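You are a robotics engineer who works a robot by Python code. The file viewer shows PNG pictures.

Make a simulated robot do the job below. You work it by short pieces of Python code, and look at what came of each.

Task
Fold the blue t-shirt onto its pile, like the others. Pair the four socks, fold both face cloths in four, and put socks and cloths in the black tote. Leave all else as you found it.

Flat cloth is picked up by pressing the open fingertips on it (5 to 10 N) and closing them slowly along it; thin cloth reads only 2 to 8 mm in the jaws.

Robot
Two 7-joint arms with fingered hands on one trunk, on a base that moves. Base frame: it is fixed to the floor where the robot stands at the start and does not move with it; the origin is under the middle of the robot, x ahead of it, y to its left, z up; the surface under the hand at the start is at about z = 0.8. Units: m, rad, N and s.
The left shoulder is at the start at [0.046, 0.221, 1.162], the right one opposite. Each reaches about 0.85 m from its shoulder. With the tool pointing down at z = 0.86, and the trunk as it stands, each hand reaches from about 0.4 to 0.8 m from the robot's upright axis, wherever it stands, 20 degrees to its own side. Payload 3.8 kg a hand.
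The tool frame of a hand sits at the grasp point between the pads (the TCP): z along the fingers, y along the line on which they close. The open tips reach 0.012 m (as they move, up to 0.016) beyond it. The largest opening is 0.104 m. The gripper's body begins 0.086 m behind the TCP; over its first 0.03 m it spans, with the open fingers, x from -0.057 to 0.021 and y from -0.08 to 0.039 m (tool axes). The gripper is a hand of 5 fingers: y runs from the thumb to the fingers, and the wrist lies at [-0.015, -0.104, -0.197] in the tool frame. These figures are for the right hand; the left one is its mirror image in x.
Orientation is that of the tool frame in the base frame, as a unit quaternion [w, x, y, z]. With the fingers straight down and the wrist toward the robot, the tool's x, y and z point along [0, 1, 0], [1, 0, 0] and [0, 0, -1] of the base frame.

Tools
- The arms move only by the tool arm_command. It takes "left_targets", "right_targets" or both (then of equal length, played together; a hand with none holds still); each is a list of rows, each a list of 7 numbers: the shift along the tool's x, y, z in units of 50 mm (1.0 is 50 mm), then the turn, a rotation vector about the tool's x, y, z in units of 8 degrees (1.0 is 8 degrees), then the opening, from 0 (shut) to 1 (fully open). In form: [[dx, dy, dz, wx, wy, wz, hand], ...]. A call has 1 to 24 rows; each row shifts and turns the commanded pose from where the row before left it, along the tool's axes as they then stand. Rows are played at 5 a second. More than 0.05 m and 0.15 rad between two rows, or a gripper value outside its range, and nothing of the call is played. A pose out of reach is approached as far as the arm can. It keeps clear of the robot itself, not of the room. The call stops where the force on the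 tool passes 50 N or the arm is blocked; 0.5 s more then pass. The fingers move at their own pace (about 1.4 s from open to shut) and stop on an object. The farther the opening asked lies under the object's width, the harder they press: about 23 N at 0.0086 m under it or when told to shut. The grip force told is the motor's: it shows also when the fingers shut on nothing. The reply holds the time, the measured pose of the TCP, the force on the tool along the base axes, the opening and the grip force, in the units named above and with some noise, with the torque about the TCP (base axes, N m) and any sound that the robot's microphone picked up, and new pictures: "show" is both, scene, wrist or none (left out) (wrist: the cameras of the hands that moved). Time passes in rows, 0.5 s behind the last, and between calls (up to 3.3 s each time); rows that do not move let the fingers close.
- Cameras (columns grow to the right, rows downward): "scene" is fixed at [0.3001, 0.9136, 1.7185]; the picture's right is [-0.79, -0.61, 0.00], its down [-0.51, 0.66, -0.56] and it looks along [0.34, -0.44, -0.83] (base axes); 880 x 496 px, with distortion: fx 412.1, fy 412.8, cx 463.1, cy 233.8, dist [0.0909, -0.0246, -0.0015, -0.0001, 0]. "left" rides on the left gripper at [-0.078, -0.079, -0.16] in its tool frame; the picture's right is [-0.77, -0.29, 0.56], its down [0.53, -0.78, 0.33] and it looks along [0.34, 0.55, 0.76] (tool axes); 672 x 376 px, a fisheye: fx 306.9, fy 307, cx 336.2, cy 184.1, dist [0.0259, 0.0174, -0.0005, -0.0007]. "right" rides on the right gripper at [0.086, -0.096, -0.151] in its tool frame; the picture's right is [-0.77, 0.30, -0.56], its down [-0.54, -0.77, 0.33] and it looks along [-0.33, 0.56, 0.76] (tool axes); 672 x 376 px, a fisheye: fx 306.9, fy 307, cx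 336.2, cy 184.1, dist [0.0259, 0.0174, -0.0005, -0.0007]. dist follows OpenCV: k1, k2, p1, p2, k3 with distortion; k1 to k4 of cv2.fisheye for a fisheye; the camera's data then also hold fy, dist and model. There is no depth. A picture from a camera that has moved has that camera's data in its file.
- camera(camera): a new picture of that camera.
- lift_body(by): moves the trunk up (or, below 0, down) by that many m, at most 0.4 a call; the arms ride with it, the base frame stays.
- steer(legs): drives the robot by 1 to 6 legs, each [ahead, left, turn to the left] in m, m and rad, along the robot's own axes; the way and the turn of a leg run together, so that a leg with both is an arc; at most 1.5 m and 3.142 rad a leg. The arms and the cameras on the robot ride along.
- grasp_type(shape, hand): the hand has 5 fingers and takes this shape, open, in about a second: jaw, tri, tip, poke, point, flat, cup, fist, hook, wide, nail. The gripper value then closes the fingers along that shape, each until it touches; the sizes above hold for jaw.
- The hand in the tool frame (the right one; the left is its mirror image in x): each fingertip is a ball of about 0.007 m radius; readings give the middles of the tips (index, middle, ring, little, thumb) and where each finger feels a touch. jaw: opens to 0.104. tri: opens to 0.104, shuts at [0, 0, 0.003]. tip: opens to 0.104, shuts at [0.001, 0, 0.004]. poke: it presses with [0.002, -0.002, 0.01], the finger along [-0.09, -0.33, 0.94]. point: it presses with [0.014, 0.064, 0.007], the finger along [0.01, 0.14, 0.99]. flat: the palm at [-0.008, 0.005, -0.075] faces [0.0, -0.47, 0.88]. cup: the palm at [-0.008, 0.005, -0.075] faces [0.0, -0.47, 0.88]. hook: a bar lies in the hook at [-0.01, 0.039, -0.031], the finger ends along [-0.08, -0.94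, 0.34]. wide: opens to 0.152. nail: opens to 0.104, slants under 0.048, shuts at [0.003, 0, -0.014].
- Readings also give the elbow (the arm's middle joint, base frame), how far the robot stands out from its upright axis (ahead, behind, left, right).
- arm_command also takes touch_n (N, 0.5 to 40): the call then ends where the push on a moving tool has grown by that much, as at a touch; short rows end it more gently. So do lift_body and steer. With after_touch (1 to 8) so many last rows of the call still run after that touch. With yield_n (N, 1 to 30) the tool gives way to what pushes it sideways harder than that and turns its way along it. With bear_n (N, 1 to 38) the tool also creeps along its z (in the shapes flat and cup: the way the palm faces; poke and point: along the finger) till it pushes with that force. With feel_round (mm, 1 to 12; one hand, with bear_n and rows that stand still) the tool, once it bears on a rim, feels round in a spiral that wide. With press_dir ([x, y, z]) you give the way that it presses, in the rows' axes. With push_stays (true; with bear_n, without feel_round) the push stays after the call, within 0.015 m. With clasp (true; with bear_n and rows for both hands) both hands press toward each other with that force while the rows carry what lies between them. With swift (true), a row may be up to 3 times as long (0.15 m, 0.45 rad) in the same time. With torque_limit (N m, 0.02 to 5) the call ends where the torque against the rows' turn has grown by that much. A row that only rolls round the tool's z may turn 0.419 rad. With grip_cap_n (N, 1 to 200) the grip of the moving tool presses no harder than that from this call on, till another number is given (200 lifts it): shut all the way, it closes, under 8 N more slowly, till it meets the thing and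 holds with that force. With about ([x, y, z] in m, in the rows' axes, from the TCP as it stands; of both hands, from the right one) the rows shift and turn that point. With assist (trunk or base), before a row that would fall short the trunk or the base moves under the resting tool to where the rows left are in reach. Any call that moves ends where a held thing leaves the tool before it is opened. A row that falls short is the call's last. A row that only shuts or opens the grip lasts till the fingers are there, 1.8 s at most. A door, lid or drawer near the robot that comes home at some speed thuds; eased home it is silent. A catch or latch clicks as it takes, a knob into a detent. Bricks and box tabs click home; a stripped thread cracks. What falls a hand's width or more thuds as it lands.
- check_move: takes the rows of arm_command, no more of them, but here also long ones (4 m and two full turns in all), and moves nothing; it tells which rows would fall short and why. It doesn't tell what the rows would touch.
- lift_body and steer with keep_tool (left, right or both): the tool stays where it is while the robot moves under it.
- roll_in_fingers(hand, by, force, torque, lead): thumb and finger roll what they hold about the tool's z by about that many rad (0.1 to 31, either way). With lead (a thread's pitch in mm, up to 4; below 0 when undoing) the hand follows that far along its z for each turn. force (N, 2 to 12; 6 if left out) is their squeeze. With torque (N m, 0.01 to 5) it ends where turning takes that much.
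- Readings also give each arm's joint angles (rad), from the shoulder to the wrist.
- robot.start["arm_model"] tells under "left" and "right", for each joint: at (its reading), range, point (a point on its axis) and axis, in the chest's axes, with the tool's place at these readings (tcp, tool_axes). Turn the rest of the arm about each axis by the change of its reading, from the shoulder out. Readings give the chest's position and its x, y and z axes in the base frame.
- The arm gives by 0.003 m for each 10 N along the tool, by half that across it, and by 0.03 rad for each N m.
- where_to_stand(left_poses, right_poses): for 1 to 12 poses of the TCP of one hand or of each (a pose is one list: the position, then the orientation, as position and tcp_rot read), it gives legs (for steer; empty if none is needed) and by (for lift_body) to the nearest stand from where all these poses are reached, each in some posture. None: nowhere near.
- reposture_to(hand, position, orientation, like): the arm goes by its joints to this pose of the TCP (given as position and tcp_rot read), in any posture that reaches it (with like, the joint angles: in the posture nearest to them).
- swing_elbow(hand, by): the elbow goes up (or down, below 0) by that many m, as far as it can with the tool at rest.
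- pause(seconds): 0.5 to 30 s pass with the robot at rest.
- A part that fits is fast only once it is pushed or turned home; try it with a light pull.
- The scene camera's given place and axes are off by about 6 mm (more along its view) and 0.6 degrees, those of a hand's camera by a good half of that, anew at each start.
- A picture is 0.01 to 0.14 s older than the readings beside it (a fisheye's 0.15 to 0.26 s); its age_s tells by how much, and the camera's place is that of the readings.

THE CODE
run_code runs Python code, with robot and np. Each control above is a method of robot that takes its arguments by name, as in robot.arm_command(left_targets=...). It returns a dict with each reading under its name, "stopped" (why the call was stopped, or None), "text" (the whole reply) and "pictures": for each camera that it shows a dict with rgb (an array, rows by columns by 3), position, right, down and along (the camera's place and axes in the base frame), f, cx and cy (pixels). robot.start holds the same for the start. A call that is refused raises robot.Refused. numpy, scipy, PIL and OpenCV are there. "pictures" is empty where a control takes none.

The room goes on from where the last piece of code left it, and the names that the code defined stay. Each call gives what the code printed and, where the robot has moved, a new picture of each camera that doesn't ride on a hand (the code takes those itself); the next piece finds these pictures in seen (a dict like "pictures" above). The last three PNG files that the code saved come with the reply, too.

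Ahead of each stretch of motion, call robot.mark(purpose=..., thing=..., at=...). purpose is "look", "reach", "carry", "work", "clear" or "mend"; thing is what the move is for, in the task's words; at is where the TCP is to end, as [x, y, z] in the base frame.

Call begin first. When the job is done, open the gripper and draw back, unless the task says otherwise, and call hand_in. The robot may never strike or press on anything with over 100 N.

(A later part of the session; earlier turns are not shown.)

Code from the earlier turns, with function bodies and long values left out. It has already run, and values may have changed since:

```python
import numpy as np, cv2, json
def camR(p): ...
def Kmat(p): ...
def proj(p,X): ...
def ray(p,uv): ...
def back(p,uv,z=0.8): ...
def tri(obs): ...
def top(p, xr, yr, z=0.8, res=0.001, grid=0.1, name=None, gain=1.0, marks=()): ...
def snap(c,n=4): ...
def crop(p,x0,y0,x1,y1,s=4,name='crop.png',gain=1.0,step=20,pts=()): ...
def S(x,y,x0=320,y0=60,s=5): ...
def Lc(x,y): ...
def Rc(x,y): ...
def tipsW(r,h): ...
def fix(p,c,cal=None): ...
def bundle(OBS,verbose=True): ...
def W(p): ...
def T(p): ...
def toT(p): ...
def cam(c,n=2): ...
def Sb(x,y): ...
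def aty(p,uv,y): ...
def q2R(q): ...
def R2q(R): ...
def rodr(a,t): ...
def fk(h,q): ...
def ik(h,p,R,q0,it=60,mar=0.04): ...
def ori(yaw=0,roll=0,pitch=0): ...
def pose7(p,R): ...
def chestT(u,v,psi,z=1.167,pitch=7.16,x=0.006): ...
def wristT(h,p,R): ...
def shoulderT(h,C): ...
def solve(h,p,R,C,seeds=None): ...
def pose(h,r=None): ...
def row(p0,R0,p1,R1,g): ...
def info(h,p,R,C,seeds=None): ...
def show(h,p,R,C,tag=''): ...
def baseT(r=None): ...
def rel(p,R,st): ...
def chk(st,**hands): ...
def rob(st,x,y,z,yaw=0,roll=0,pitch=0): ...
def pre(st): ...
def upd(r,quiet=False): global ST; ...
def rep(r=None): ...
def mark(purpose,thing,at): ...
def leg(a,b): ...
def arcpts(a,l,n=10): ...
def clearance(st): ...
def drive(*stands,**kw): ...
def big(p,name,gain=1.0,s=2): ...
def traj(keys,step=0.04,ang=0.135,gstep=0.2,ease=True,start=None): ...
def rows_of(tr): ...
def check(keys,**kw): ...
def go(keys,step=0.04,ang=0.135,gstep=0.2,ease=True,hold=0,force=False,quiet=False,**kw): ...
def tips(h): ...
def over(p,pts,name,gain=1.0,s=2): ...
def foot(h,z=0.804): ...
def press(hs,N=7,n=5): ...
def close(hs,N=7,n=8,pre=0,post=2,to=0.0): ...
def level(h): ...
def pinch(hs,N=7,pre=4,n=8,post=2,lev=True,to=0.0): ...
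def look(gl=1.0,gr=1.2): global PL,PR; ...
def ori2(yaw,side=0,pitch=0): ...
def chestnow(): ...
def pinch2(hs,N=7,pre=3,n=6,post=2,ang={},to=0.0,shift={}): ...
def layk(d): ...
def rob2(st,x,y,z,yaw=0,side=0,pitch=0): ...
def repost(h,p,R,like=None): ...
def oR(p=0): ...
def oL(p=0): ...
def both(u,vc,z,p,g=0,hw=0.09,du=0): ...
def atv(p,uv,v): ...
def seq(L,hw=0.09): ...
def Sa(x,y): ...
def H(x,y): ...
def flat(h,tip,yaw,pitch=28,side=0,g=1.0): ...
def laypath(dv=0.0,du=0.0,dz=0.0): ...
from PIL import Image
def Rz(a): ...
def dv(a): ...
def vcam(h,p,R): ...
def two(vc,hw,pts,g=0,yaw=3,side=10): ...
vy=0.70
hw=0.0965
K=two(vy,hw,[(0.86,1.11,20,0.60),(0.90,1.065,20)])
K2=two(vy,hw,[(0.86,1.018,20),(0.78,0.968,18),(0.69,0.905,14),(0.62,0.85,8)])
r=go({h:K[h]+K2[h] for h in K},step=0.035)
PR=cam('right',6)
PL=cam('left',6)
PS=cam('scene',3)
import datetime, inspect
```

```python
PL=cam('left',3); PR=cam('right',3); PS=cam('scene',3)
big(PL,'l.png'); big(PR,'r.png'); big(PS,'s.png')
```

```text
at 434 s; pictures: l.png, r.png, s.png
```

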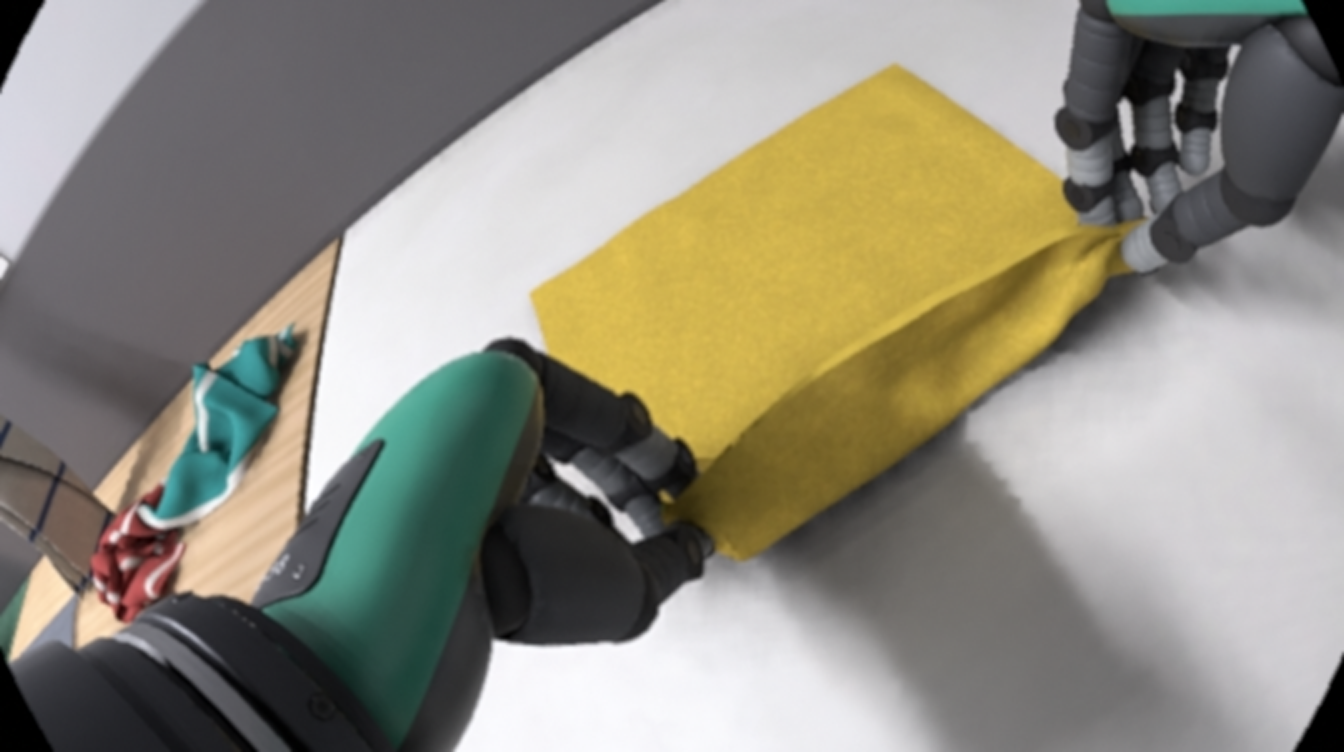

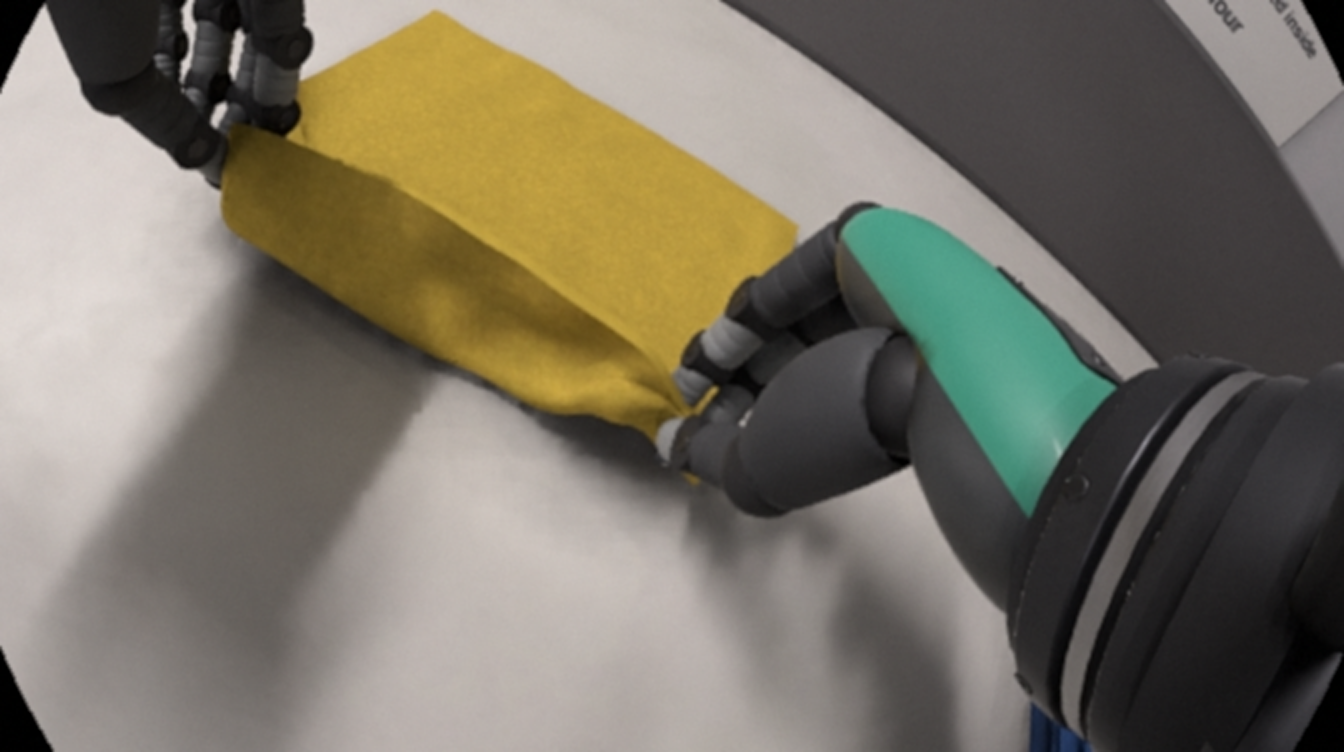

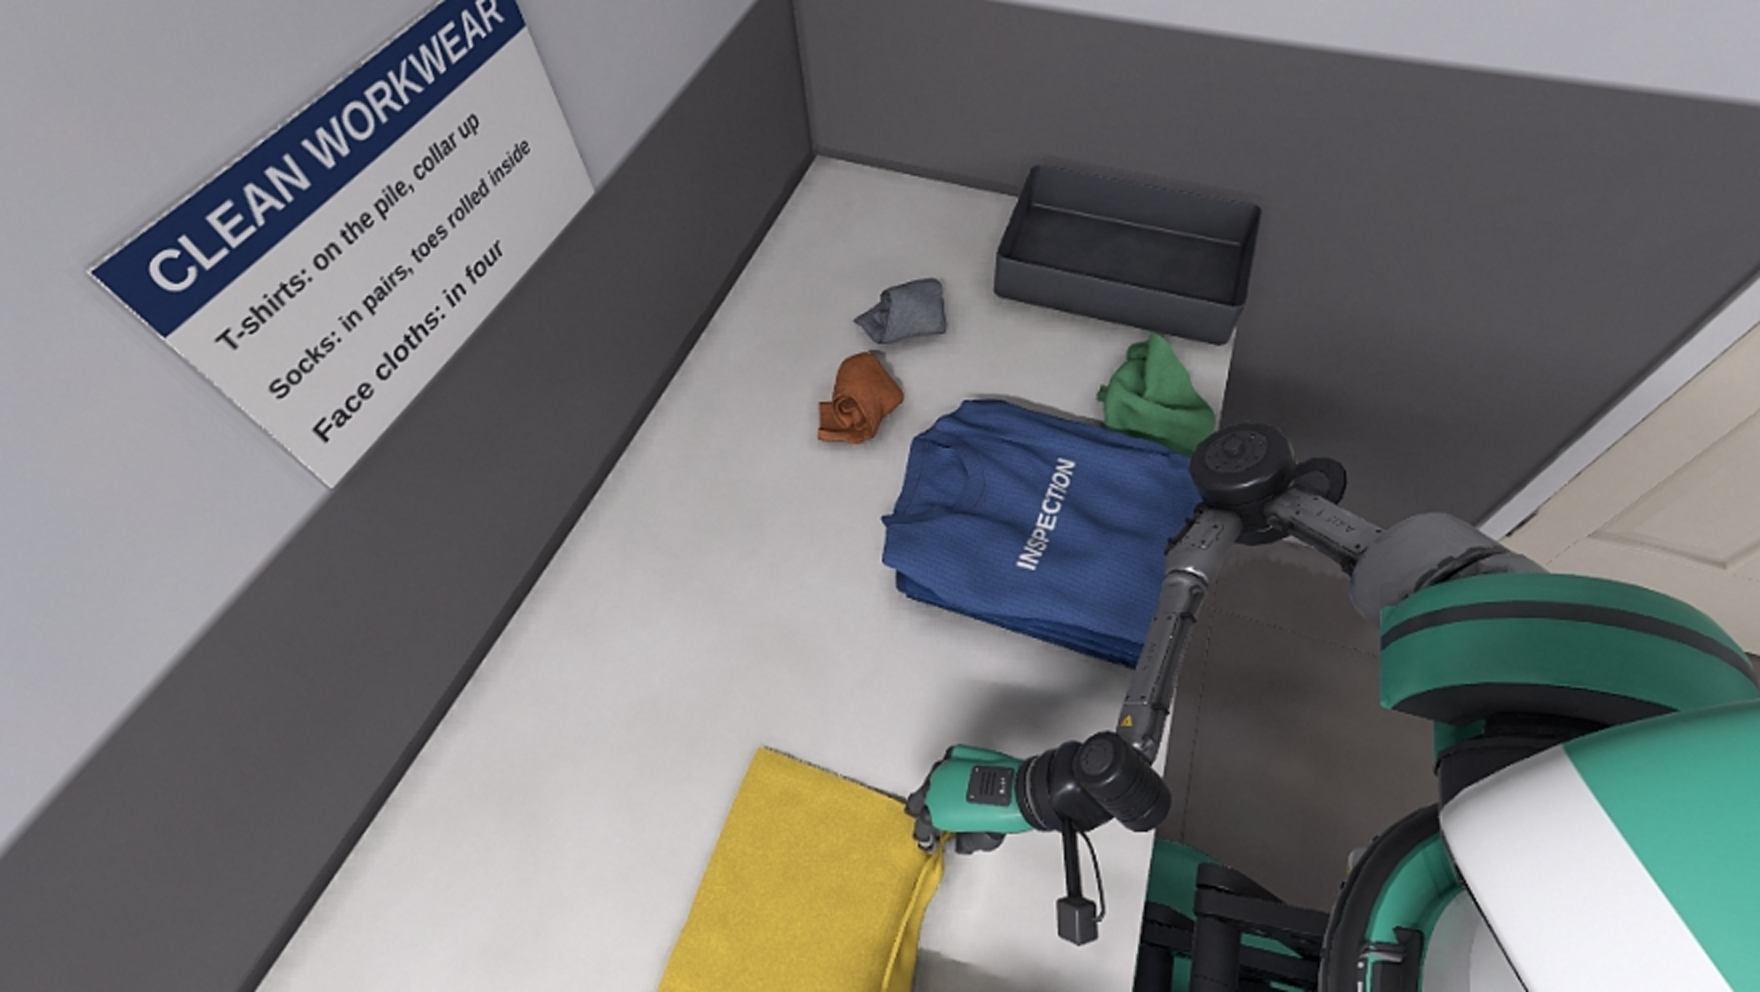

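```python
crop(PL,290,190,420,300,8,'a.png',1.6,10); crop(PR,70,20,200,140,8,'b.png',1.6,10); crop(PL,500,70,620,180,8,'c.png',1.3,10)
print(tips('left')); print(tips('right'))
```

```text
[[0.62896042 0.78683797 0.84795457]
 [0.62735141 0.80475632 0.84612048]
 [0.62341623 0.82164579 0.84612768]
 [0.62466354 0.83851821 0.85614296]
 [0.6159644  0.7938446  0.84936555]]
[[0.63122968 0.6091698  0.84717852]
 [0.63139178 0.59160786 0.84581755]
 [0.62582423 0.57423673 0.84558113]
 [0.62667698 0.55935518 0.85485164]
 [0.61389582 0.6031424  0.84747457]]
at 434 s; pictures: a.png, b.png, c.png
```

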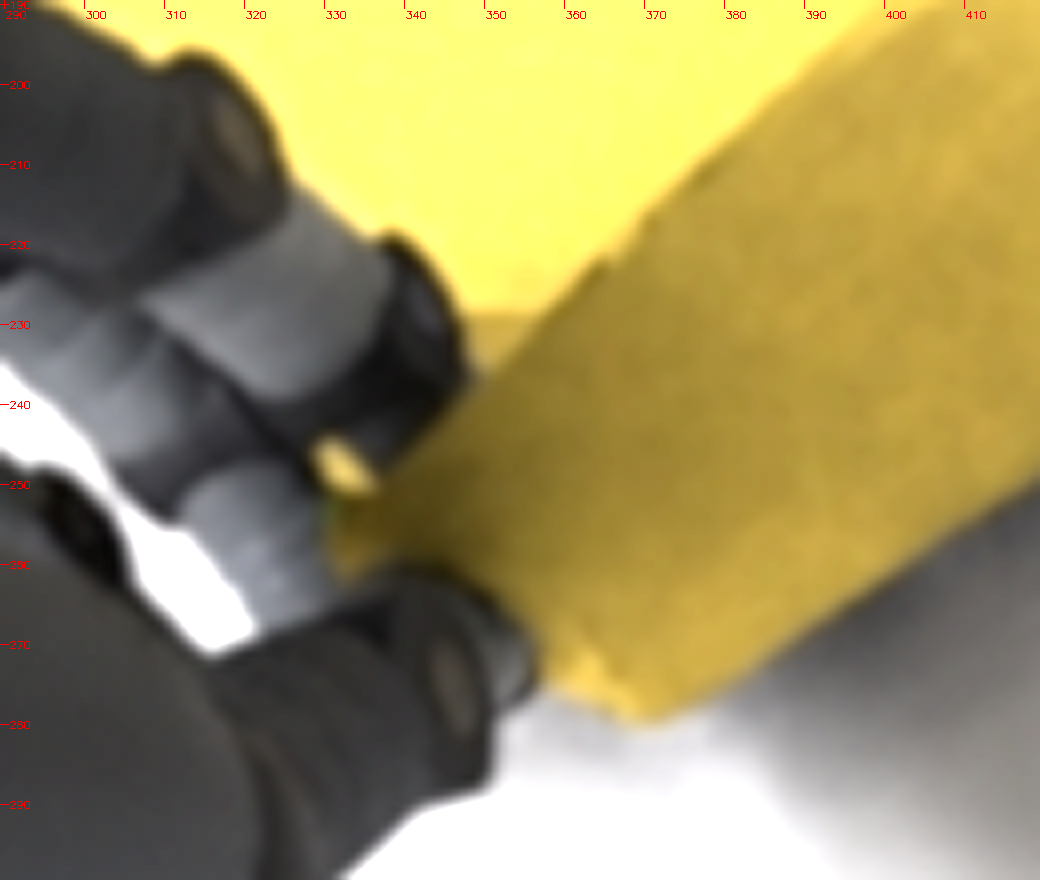

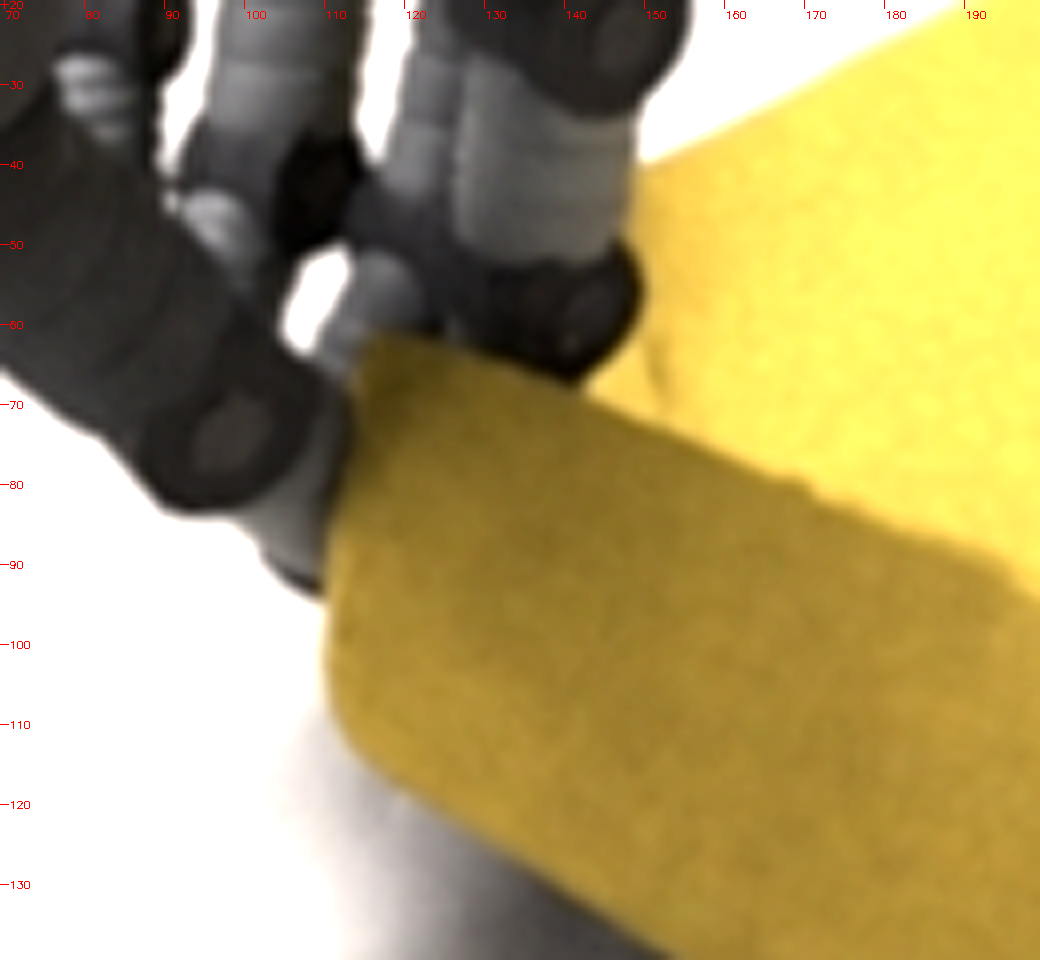

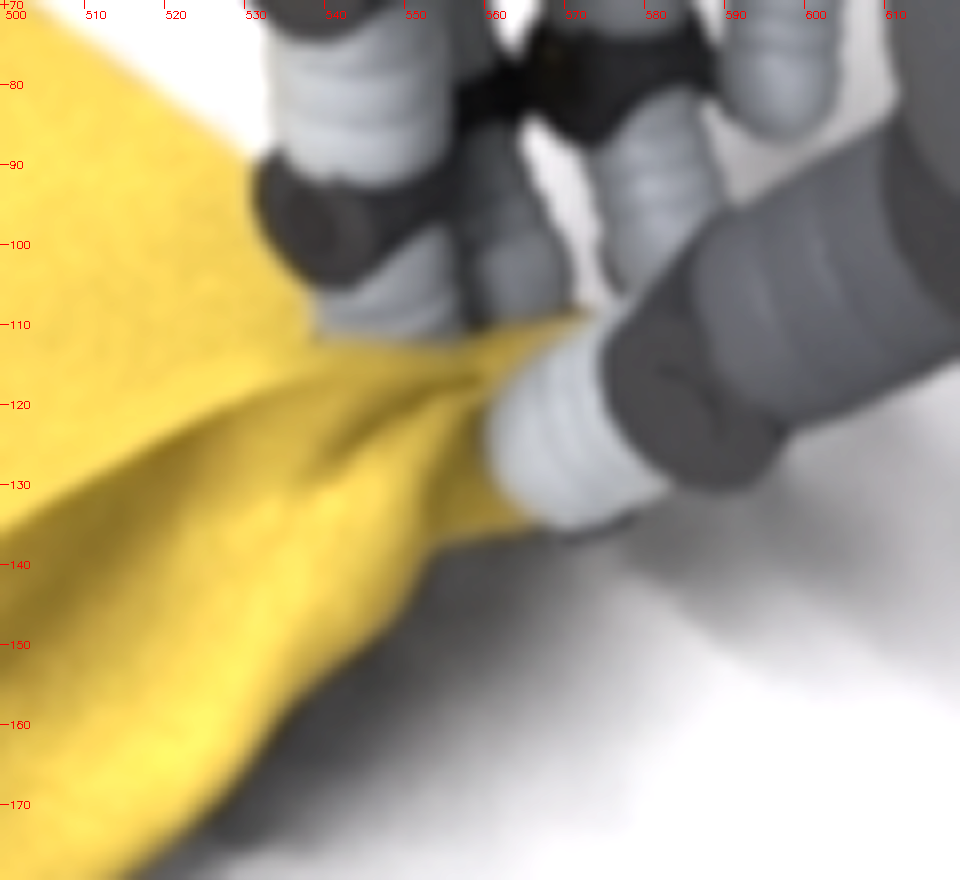

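```python
for uv in [(266,147),(274,177),(290,185),(369,279),(357,274),(350,229),(447,33),(530,88)]:
    print(uv, back(PL,np.array([uv],float),0.803).round(3), back(PL,np.array([uv],float),0.815).round(3))
for uv in [(218,6),(150,40),(112,112),(398,115),(347,241)]:
    print(uv, back(PR,np.array([uv],float),0.803).round(3))
print(tri([(PL,(369,279)),(PR,(112,112))]))
print(tri([(PL,(332,253)),(PR,(117,62))]))
print(tri([(PL,(364,222)),(PR,(170,80))]))
a=top(PL,(0.52,0.92),(0.5,0.92),0.803,0.0007,0.05,None,1.2); b=top(PR,(0.52,0.92),(0.5,0.92),0.803,0.0007,0.05,None,1.2)
Image.fromarray(np.hstack([a,b])).save('a.png')
```

```text
(266, 147) [0.848 0.856 0.803] [0.831 0.85  0.815]
(274, 177) [0.787 0.854 0.803] [0.773 0.847 0.815]
(290, 185) [0.76  0.836 0.803] [0.748 0.831 0.815]
(369, 279) [0.62  0.792 0.803] [0.615 0.789 0.815]
(357, 274) [0.629 0.8   0.803] [0.623 0.797 0.815]
(350, 229) [0.671 0.792 0.803] [0.663 0.789 0.815]
(447, 33) [0.852 0.574 0.803] [0.834 0.583 0.815]
(530, 88) [0.701 0.573 0.803] [0.691 0.582 0.815]
(218, 6) [0.842 0.846 0.803]
(150, 40) [0.716 0.847 0.803]
(112, 112) [0.619 0.799 0.803]
(398, 115) [0.841 0.566 0.803]
(347, 241) [0.632 0.579 0.803]
(array([0.6130598 , 0.78966554, 0.81549141]), [2.000335137214672, 1.9542655769129311])
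(array([0.62849862, 0.7984577 , 0.84950269]), [1.6319578374938426, 1.5589469441557777])
(array([0.65791586, 0.77242925, 0.82575875]), [3.4500313874356263, 3.3408854681833735])
at 434 s; pictures: a.png
```

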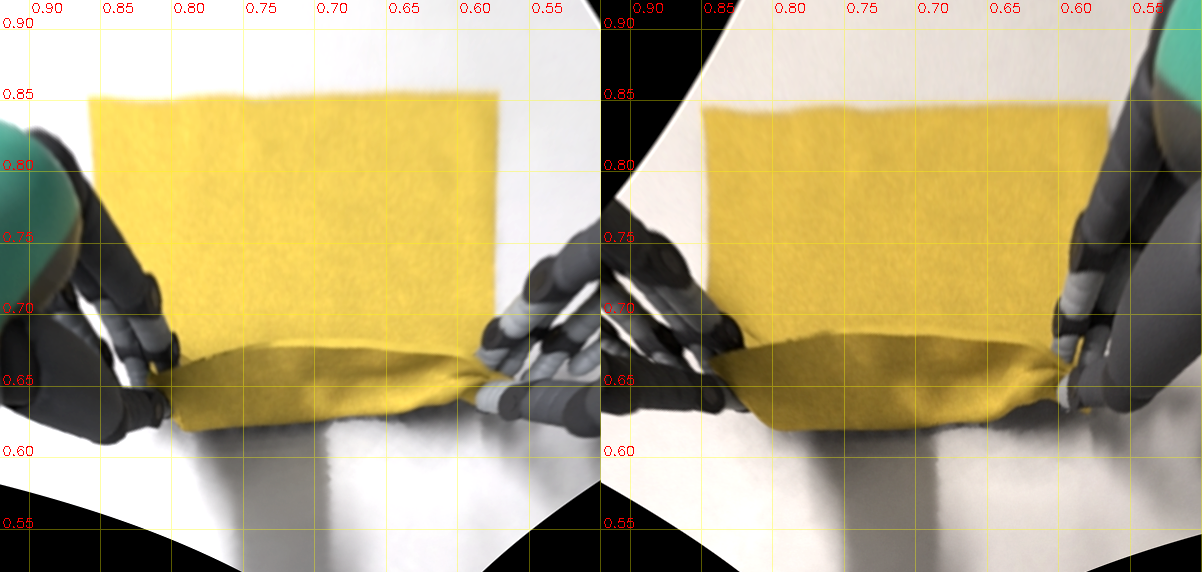

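```python
mark('work','yellow face cloth',(0.622,0.822,0.857))
r=go({'left':[((0.622,0.822,0.857),ori2(-3,-10,8),0)],'right':[((0.623,0.602,0.857),ori2(3,10,8),0)]},step=0.01)
PL=cam('left',3); PR=cam('right',3)
crop(PL,250,130,450,320,5,'a.png',1.4,10); crop(PR,50,0,250,160,5,'b.png',1.4,10)
a=top(PL,(0.52,0.92),(0.5,0.92),0.803,0.0007,0.05,None,1.2); b=top(PR,(0.52,0.92),(0.5,0.92),0.803,0.0007,0.05,None,1.2)
Image.fromarray(np.hstack([a,b])).save('c.png')
```

```text
left joints allow a turn about the tool's z of : [0.524, -1.745]
   right joints allow a turn about the tool's z of : [1.571, -1.047]
   stops so far : 1
L [0.6229 0.8207 0.8572] yaw -3 z [ 0.13 -0.18 -0.98] w 0.0000 g 21.0 F [-0.3 -3.5 -0.9] elb [0.32 1.15 1.11]
R [0.6232 0.6033 0.8572] yaw 3 z [ 0.13  0.18 -0.98] w 0.0035 g 22.8 F [-0.3  3.8 -0.3] elb [0.43 0.23 1.02]
base [0.212 0.64  0.038] chest z 1.1651 t 434.9
at 435 s; pictures: scene, a.png, b.png, c.png
```

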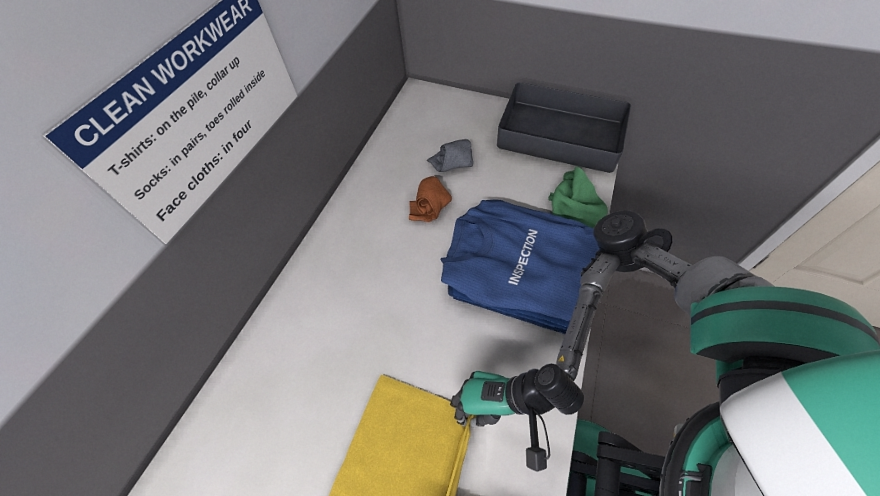

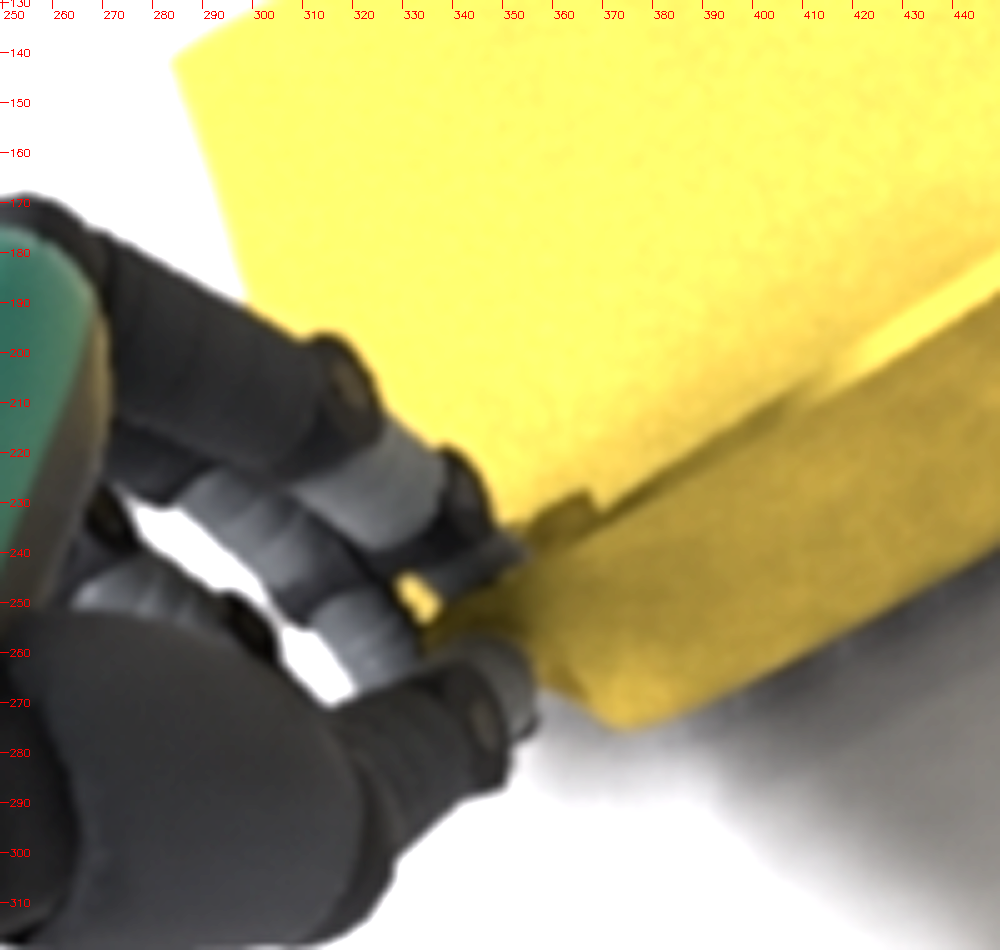

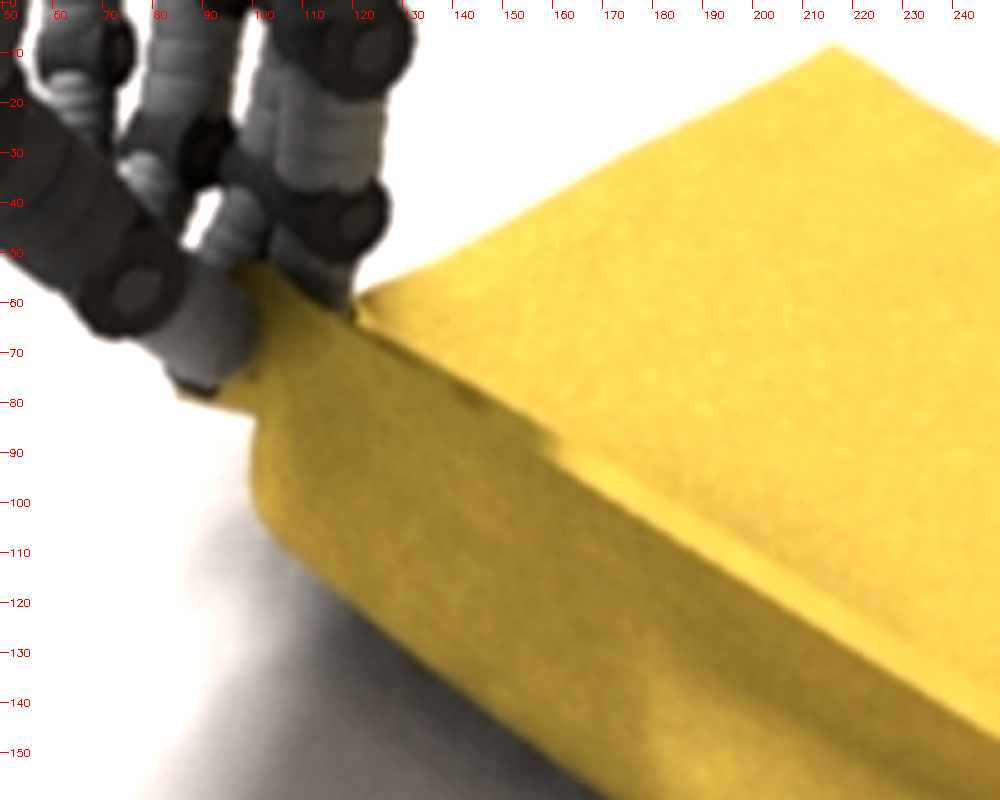

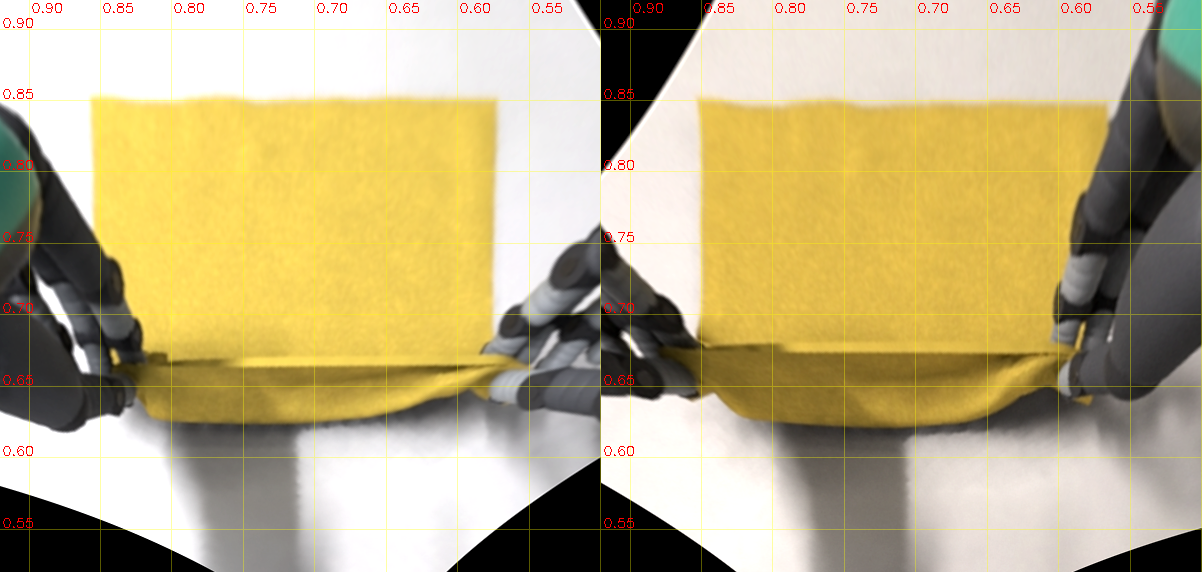

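```python
mark('mend','yellow face cloth',(0.585,0.83,0.865))
Rr=ori2(3,10,14)
r=go({'left':[((0.60,0.818,0.843),ori2(-3,-10,14),0),((0.580,0.818,0.826),ori2(-3,-10,18),0)],
      'right':[((0.602,0.604,0.845),ori2(3,10,11),0),((0.585,0.604,0.829),Rr,0)]},step=0.02,quiet=True)
r=go({'left':[((0.576,0.82,0.832),ori2(-3,-10,14),0.3),((0.572,0.83,0.865),ori2(-3,-8,8),0.55)]},step=0.02,gstep=0.15)
PL=cam('left',3); PR=cam('right',3)
big(PL,'a.png',1.2); big(PR,'b.png',1.2)
a=top(PL,(0.5,0.9),(0.5,0.92),0.803,0.0007,0.05,None,1.2); b=top(PR,(0.5,0.9),(0.5,0.92),0.803,0.0007,0.05,None,1.2)
Image.fromarray(np.hstack([a,b])).save('c.png')
```

```text
NOT MOVED: 5 left hand would fall short: row 1, 2, 3, 4, 5 (row 1: joint 4 at its end (1 is at the shoulder); short by 0.003 m and 0.017 rad; the last pose is in reach with the trunk moved by 0.05 m; with assist the robot looks for a place from which the rows are in reach)
at 436 s; pictures: scene, a.png, b.png, c.png
```

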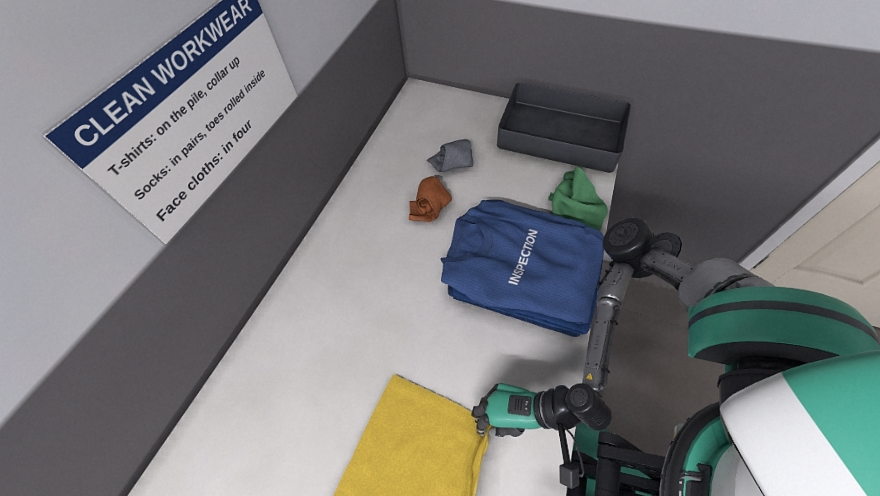

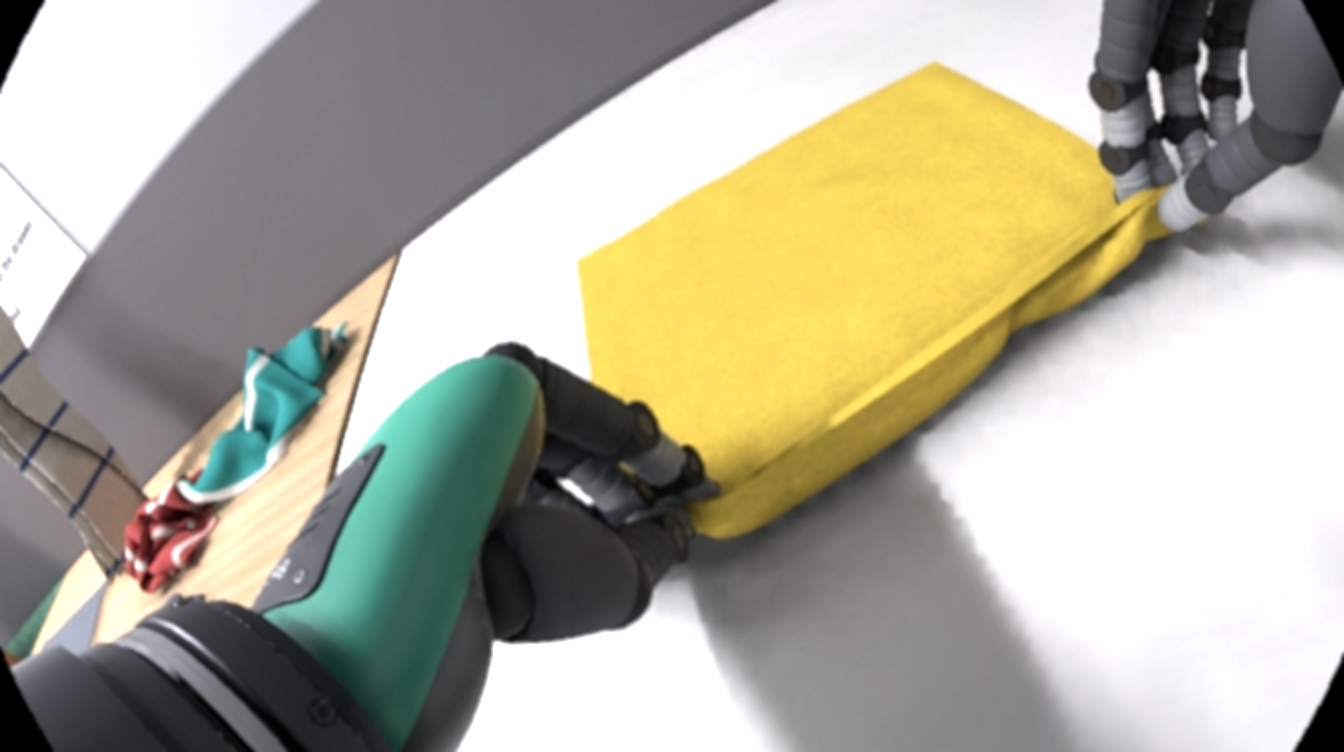

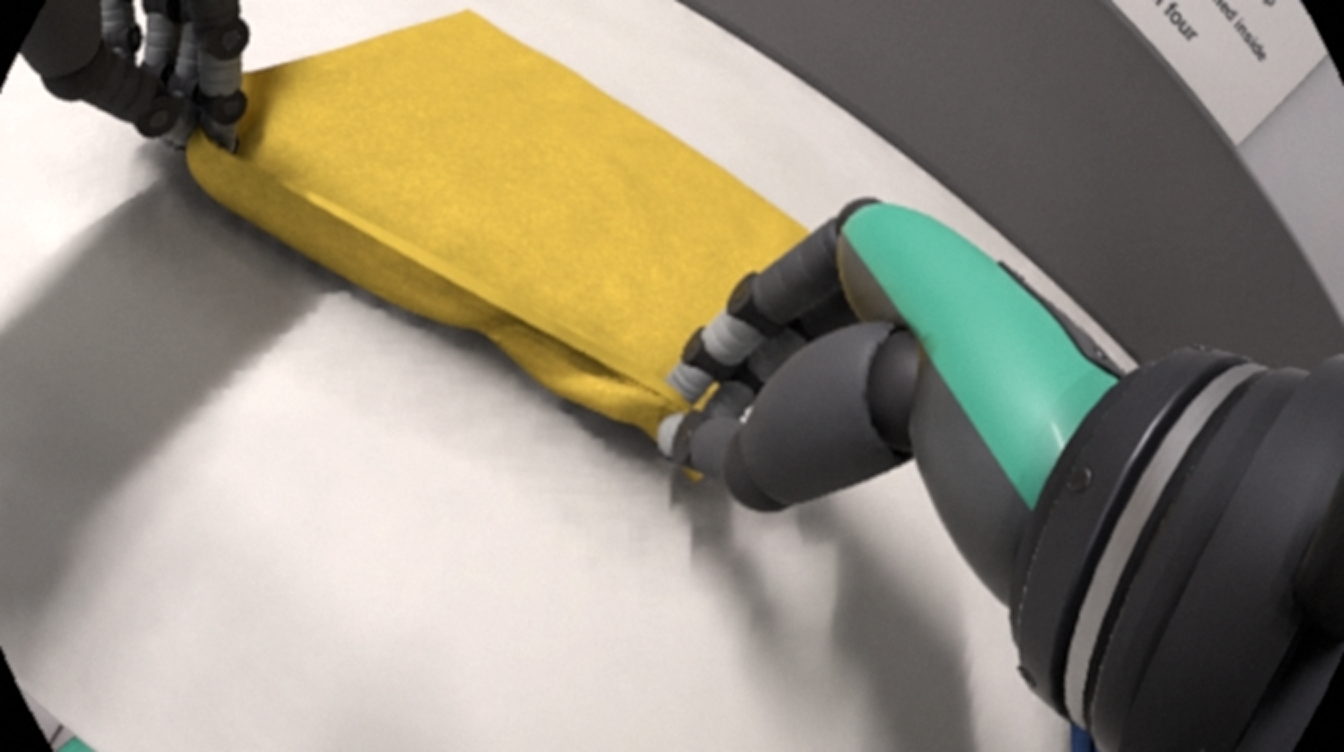

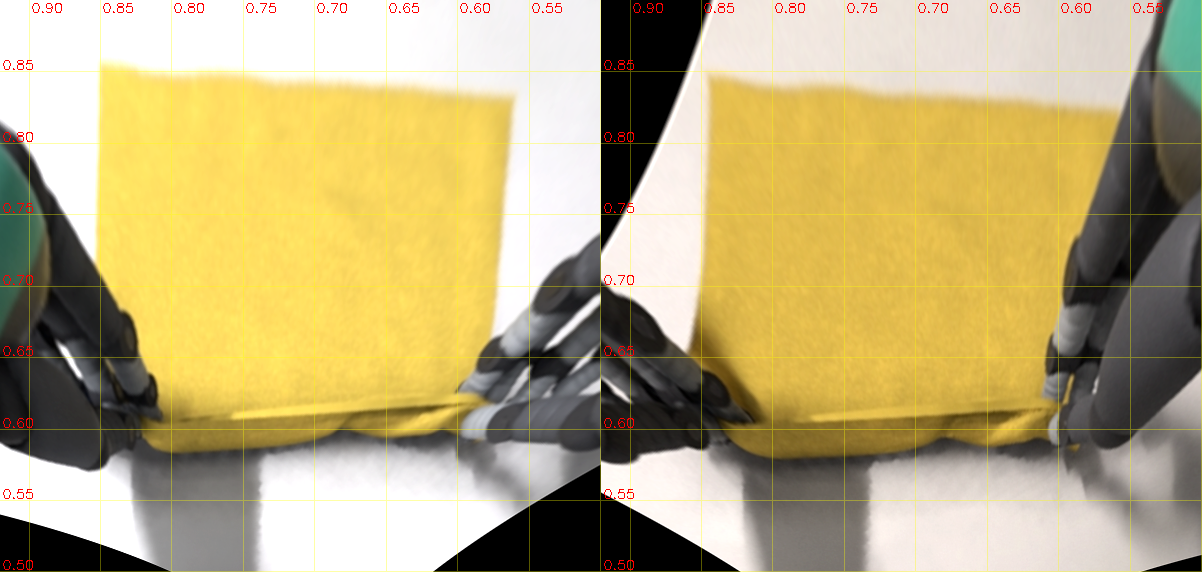

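```python
rep()
mark('mend','yellow face cloth',(0.588,0.828,0.855))
r=go({'left':[((0.580,0.819,0.830),ori2(-3,-10,10),0.3),((0.588,0.828,0.855),ori2(-3,-8,0),0.55)]},step=0.02,gstep=0.15)
PL=cam('left',3); PR=cam('right',3)
big(PL,'a.png',1.2); big(PR,'b.png',1.2)
a=top(PL,(0.5,0.9),(0.5,0.92),0.803,0.0007,0.05,None,1.2); b=top(PR,(0.5,0.9),(0.5,0.92),0.803,0.0007,0.05,None,1.2)
Image.fromarray(np.hstack([a,b])).save('c.png')
```

```text
L [0.5811 0.8186 0.8244] yaw -3 z [ 0.29 -0.19 -0.94] w 0.0000 g 10.0 F [-0.3 -1.5  0.3] elb [0.3  1.15 1.1 ]
R [0.5851 0.6031 0.829 ] yaw 3 z [ 0.23  0.19 -0.96] w 0.0034 g 23.4 F [-0.   1.5 -0.5] elb [0.4  0.22 1.  ]
base [0.212 0.64  0.038] chest z 1.1651 t 436.2
NOT MOVED: 5 left hand would fall short: row 3, 4, 5 (row 3: joint 4 at its end (1 is at the shoulder); short by 0.007 m and 0.07 rad; another posture of the arm reaches the last pose; with assist the robot looks for a place from which the rows are in reach)
at 436 s; pictures: scene, a.png, b.png, c.png
```

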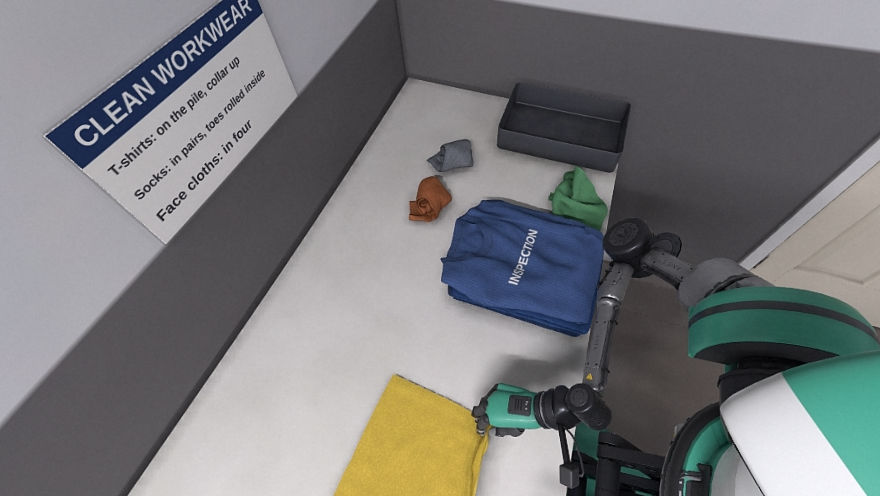

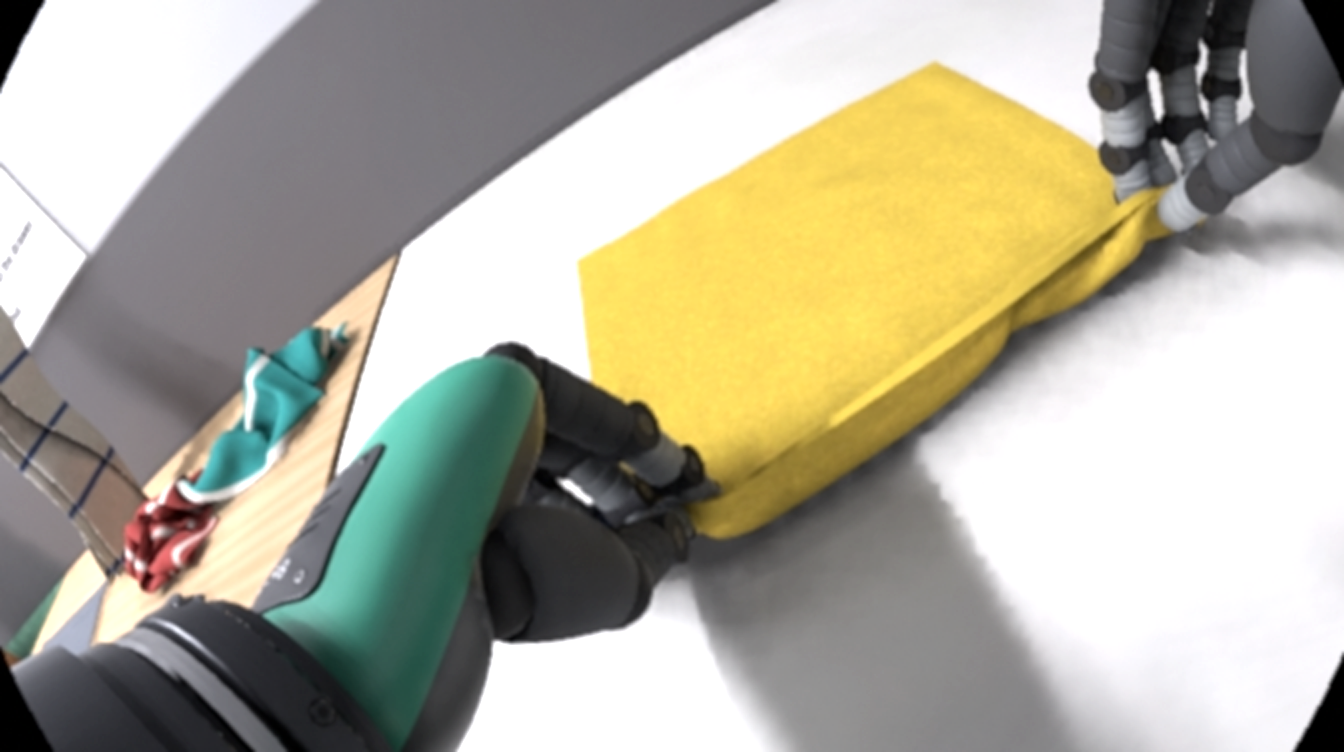

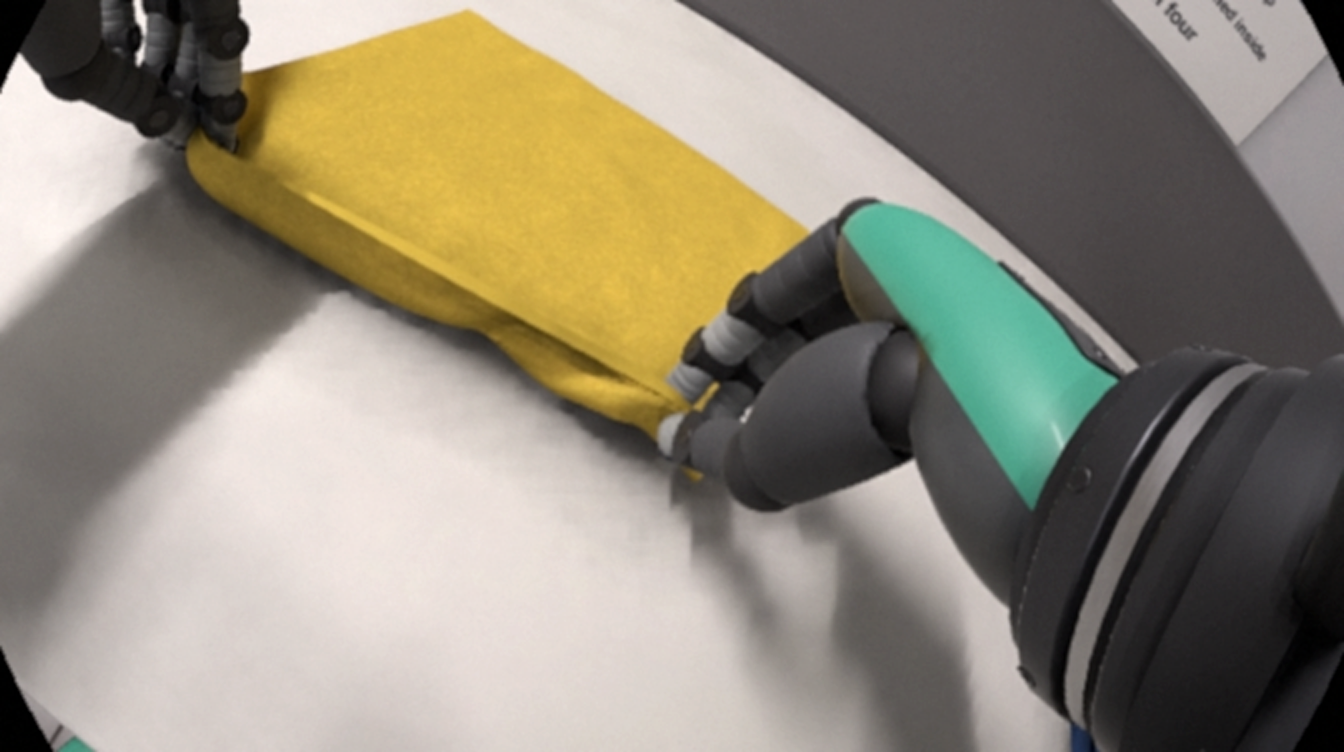

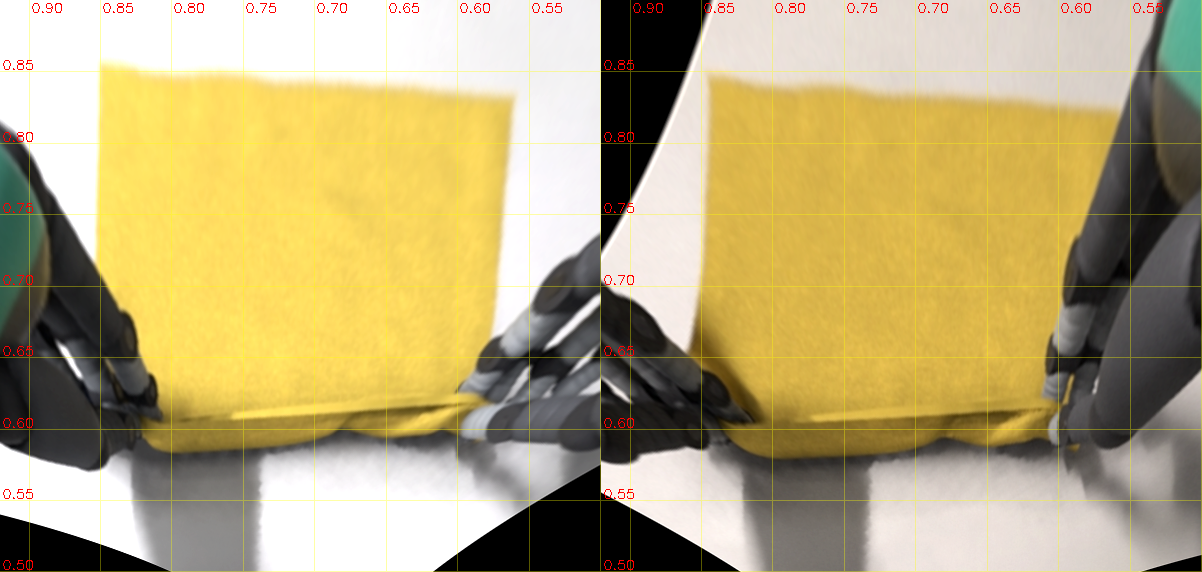

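```python
mark('mend','yellow face cloth',(0.58,0.828,0.86))
r=upd(robot.steer(legs=[[-0.06,0,0]],keep_tool='both'))
r=go({'left':[((0.576,0.819,0.829),ori2(-3,-10,14),0.3),((0.575,0.828,0.862),ori2(-3,-8,8),0.55)]},step=0.02,gstep=0.15)
def look2(ur=(0.5,0.9),vr=(0.5,0.92),z=0.803,g=1.2):
    global PL,PR
    PL=cam('left',3); PR=cam('right',3)
    big(PL,'a.png',g); big(PR,'b.png',g)
    a=top(PL,ur,vr,z,0.0007,0.05,None,g); b=top(PR,ur,vr,z,0.0007,0.05,None,g)
    Image.fromarray(np.hstack([a,b])).save('c.png')
look2()
```

```text
stops so far : 1
   cut short : leg 1
L [0.581  0.8186 0.8244] yaw -3 z [ 0.29 -0.19 -0.94] w 0.0000 g 10.3 F [-0.3 -1.7  0.4] elb [0.3  1.15 1.1 ]
R [0.5852 0.6031 0.829 ] yaw 3 z [ 0.23  0.19 -0.96] w 0.0034 g 23.0 F [-0.3  1.6 -0.5] elb [0.4  0.22 1.  ]
base [0.212 0.64  0.038] chest z 1.1651 t 436.6
NOT MOVED: 5 left hand would fall short: row 2, 3, 4, 5 (row 2: joint 4 at its end (1 is at the shoulder); short by 0.005 m and 0.035 rad; the last pose is in reach with the trunk moved by 0.05 m; with assist the robot looks for a place from which the rows are in reach)
at 437 s; pictures: scene, a.png, b.png, c.png
```

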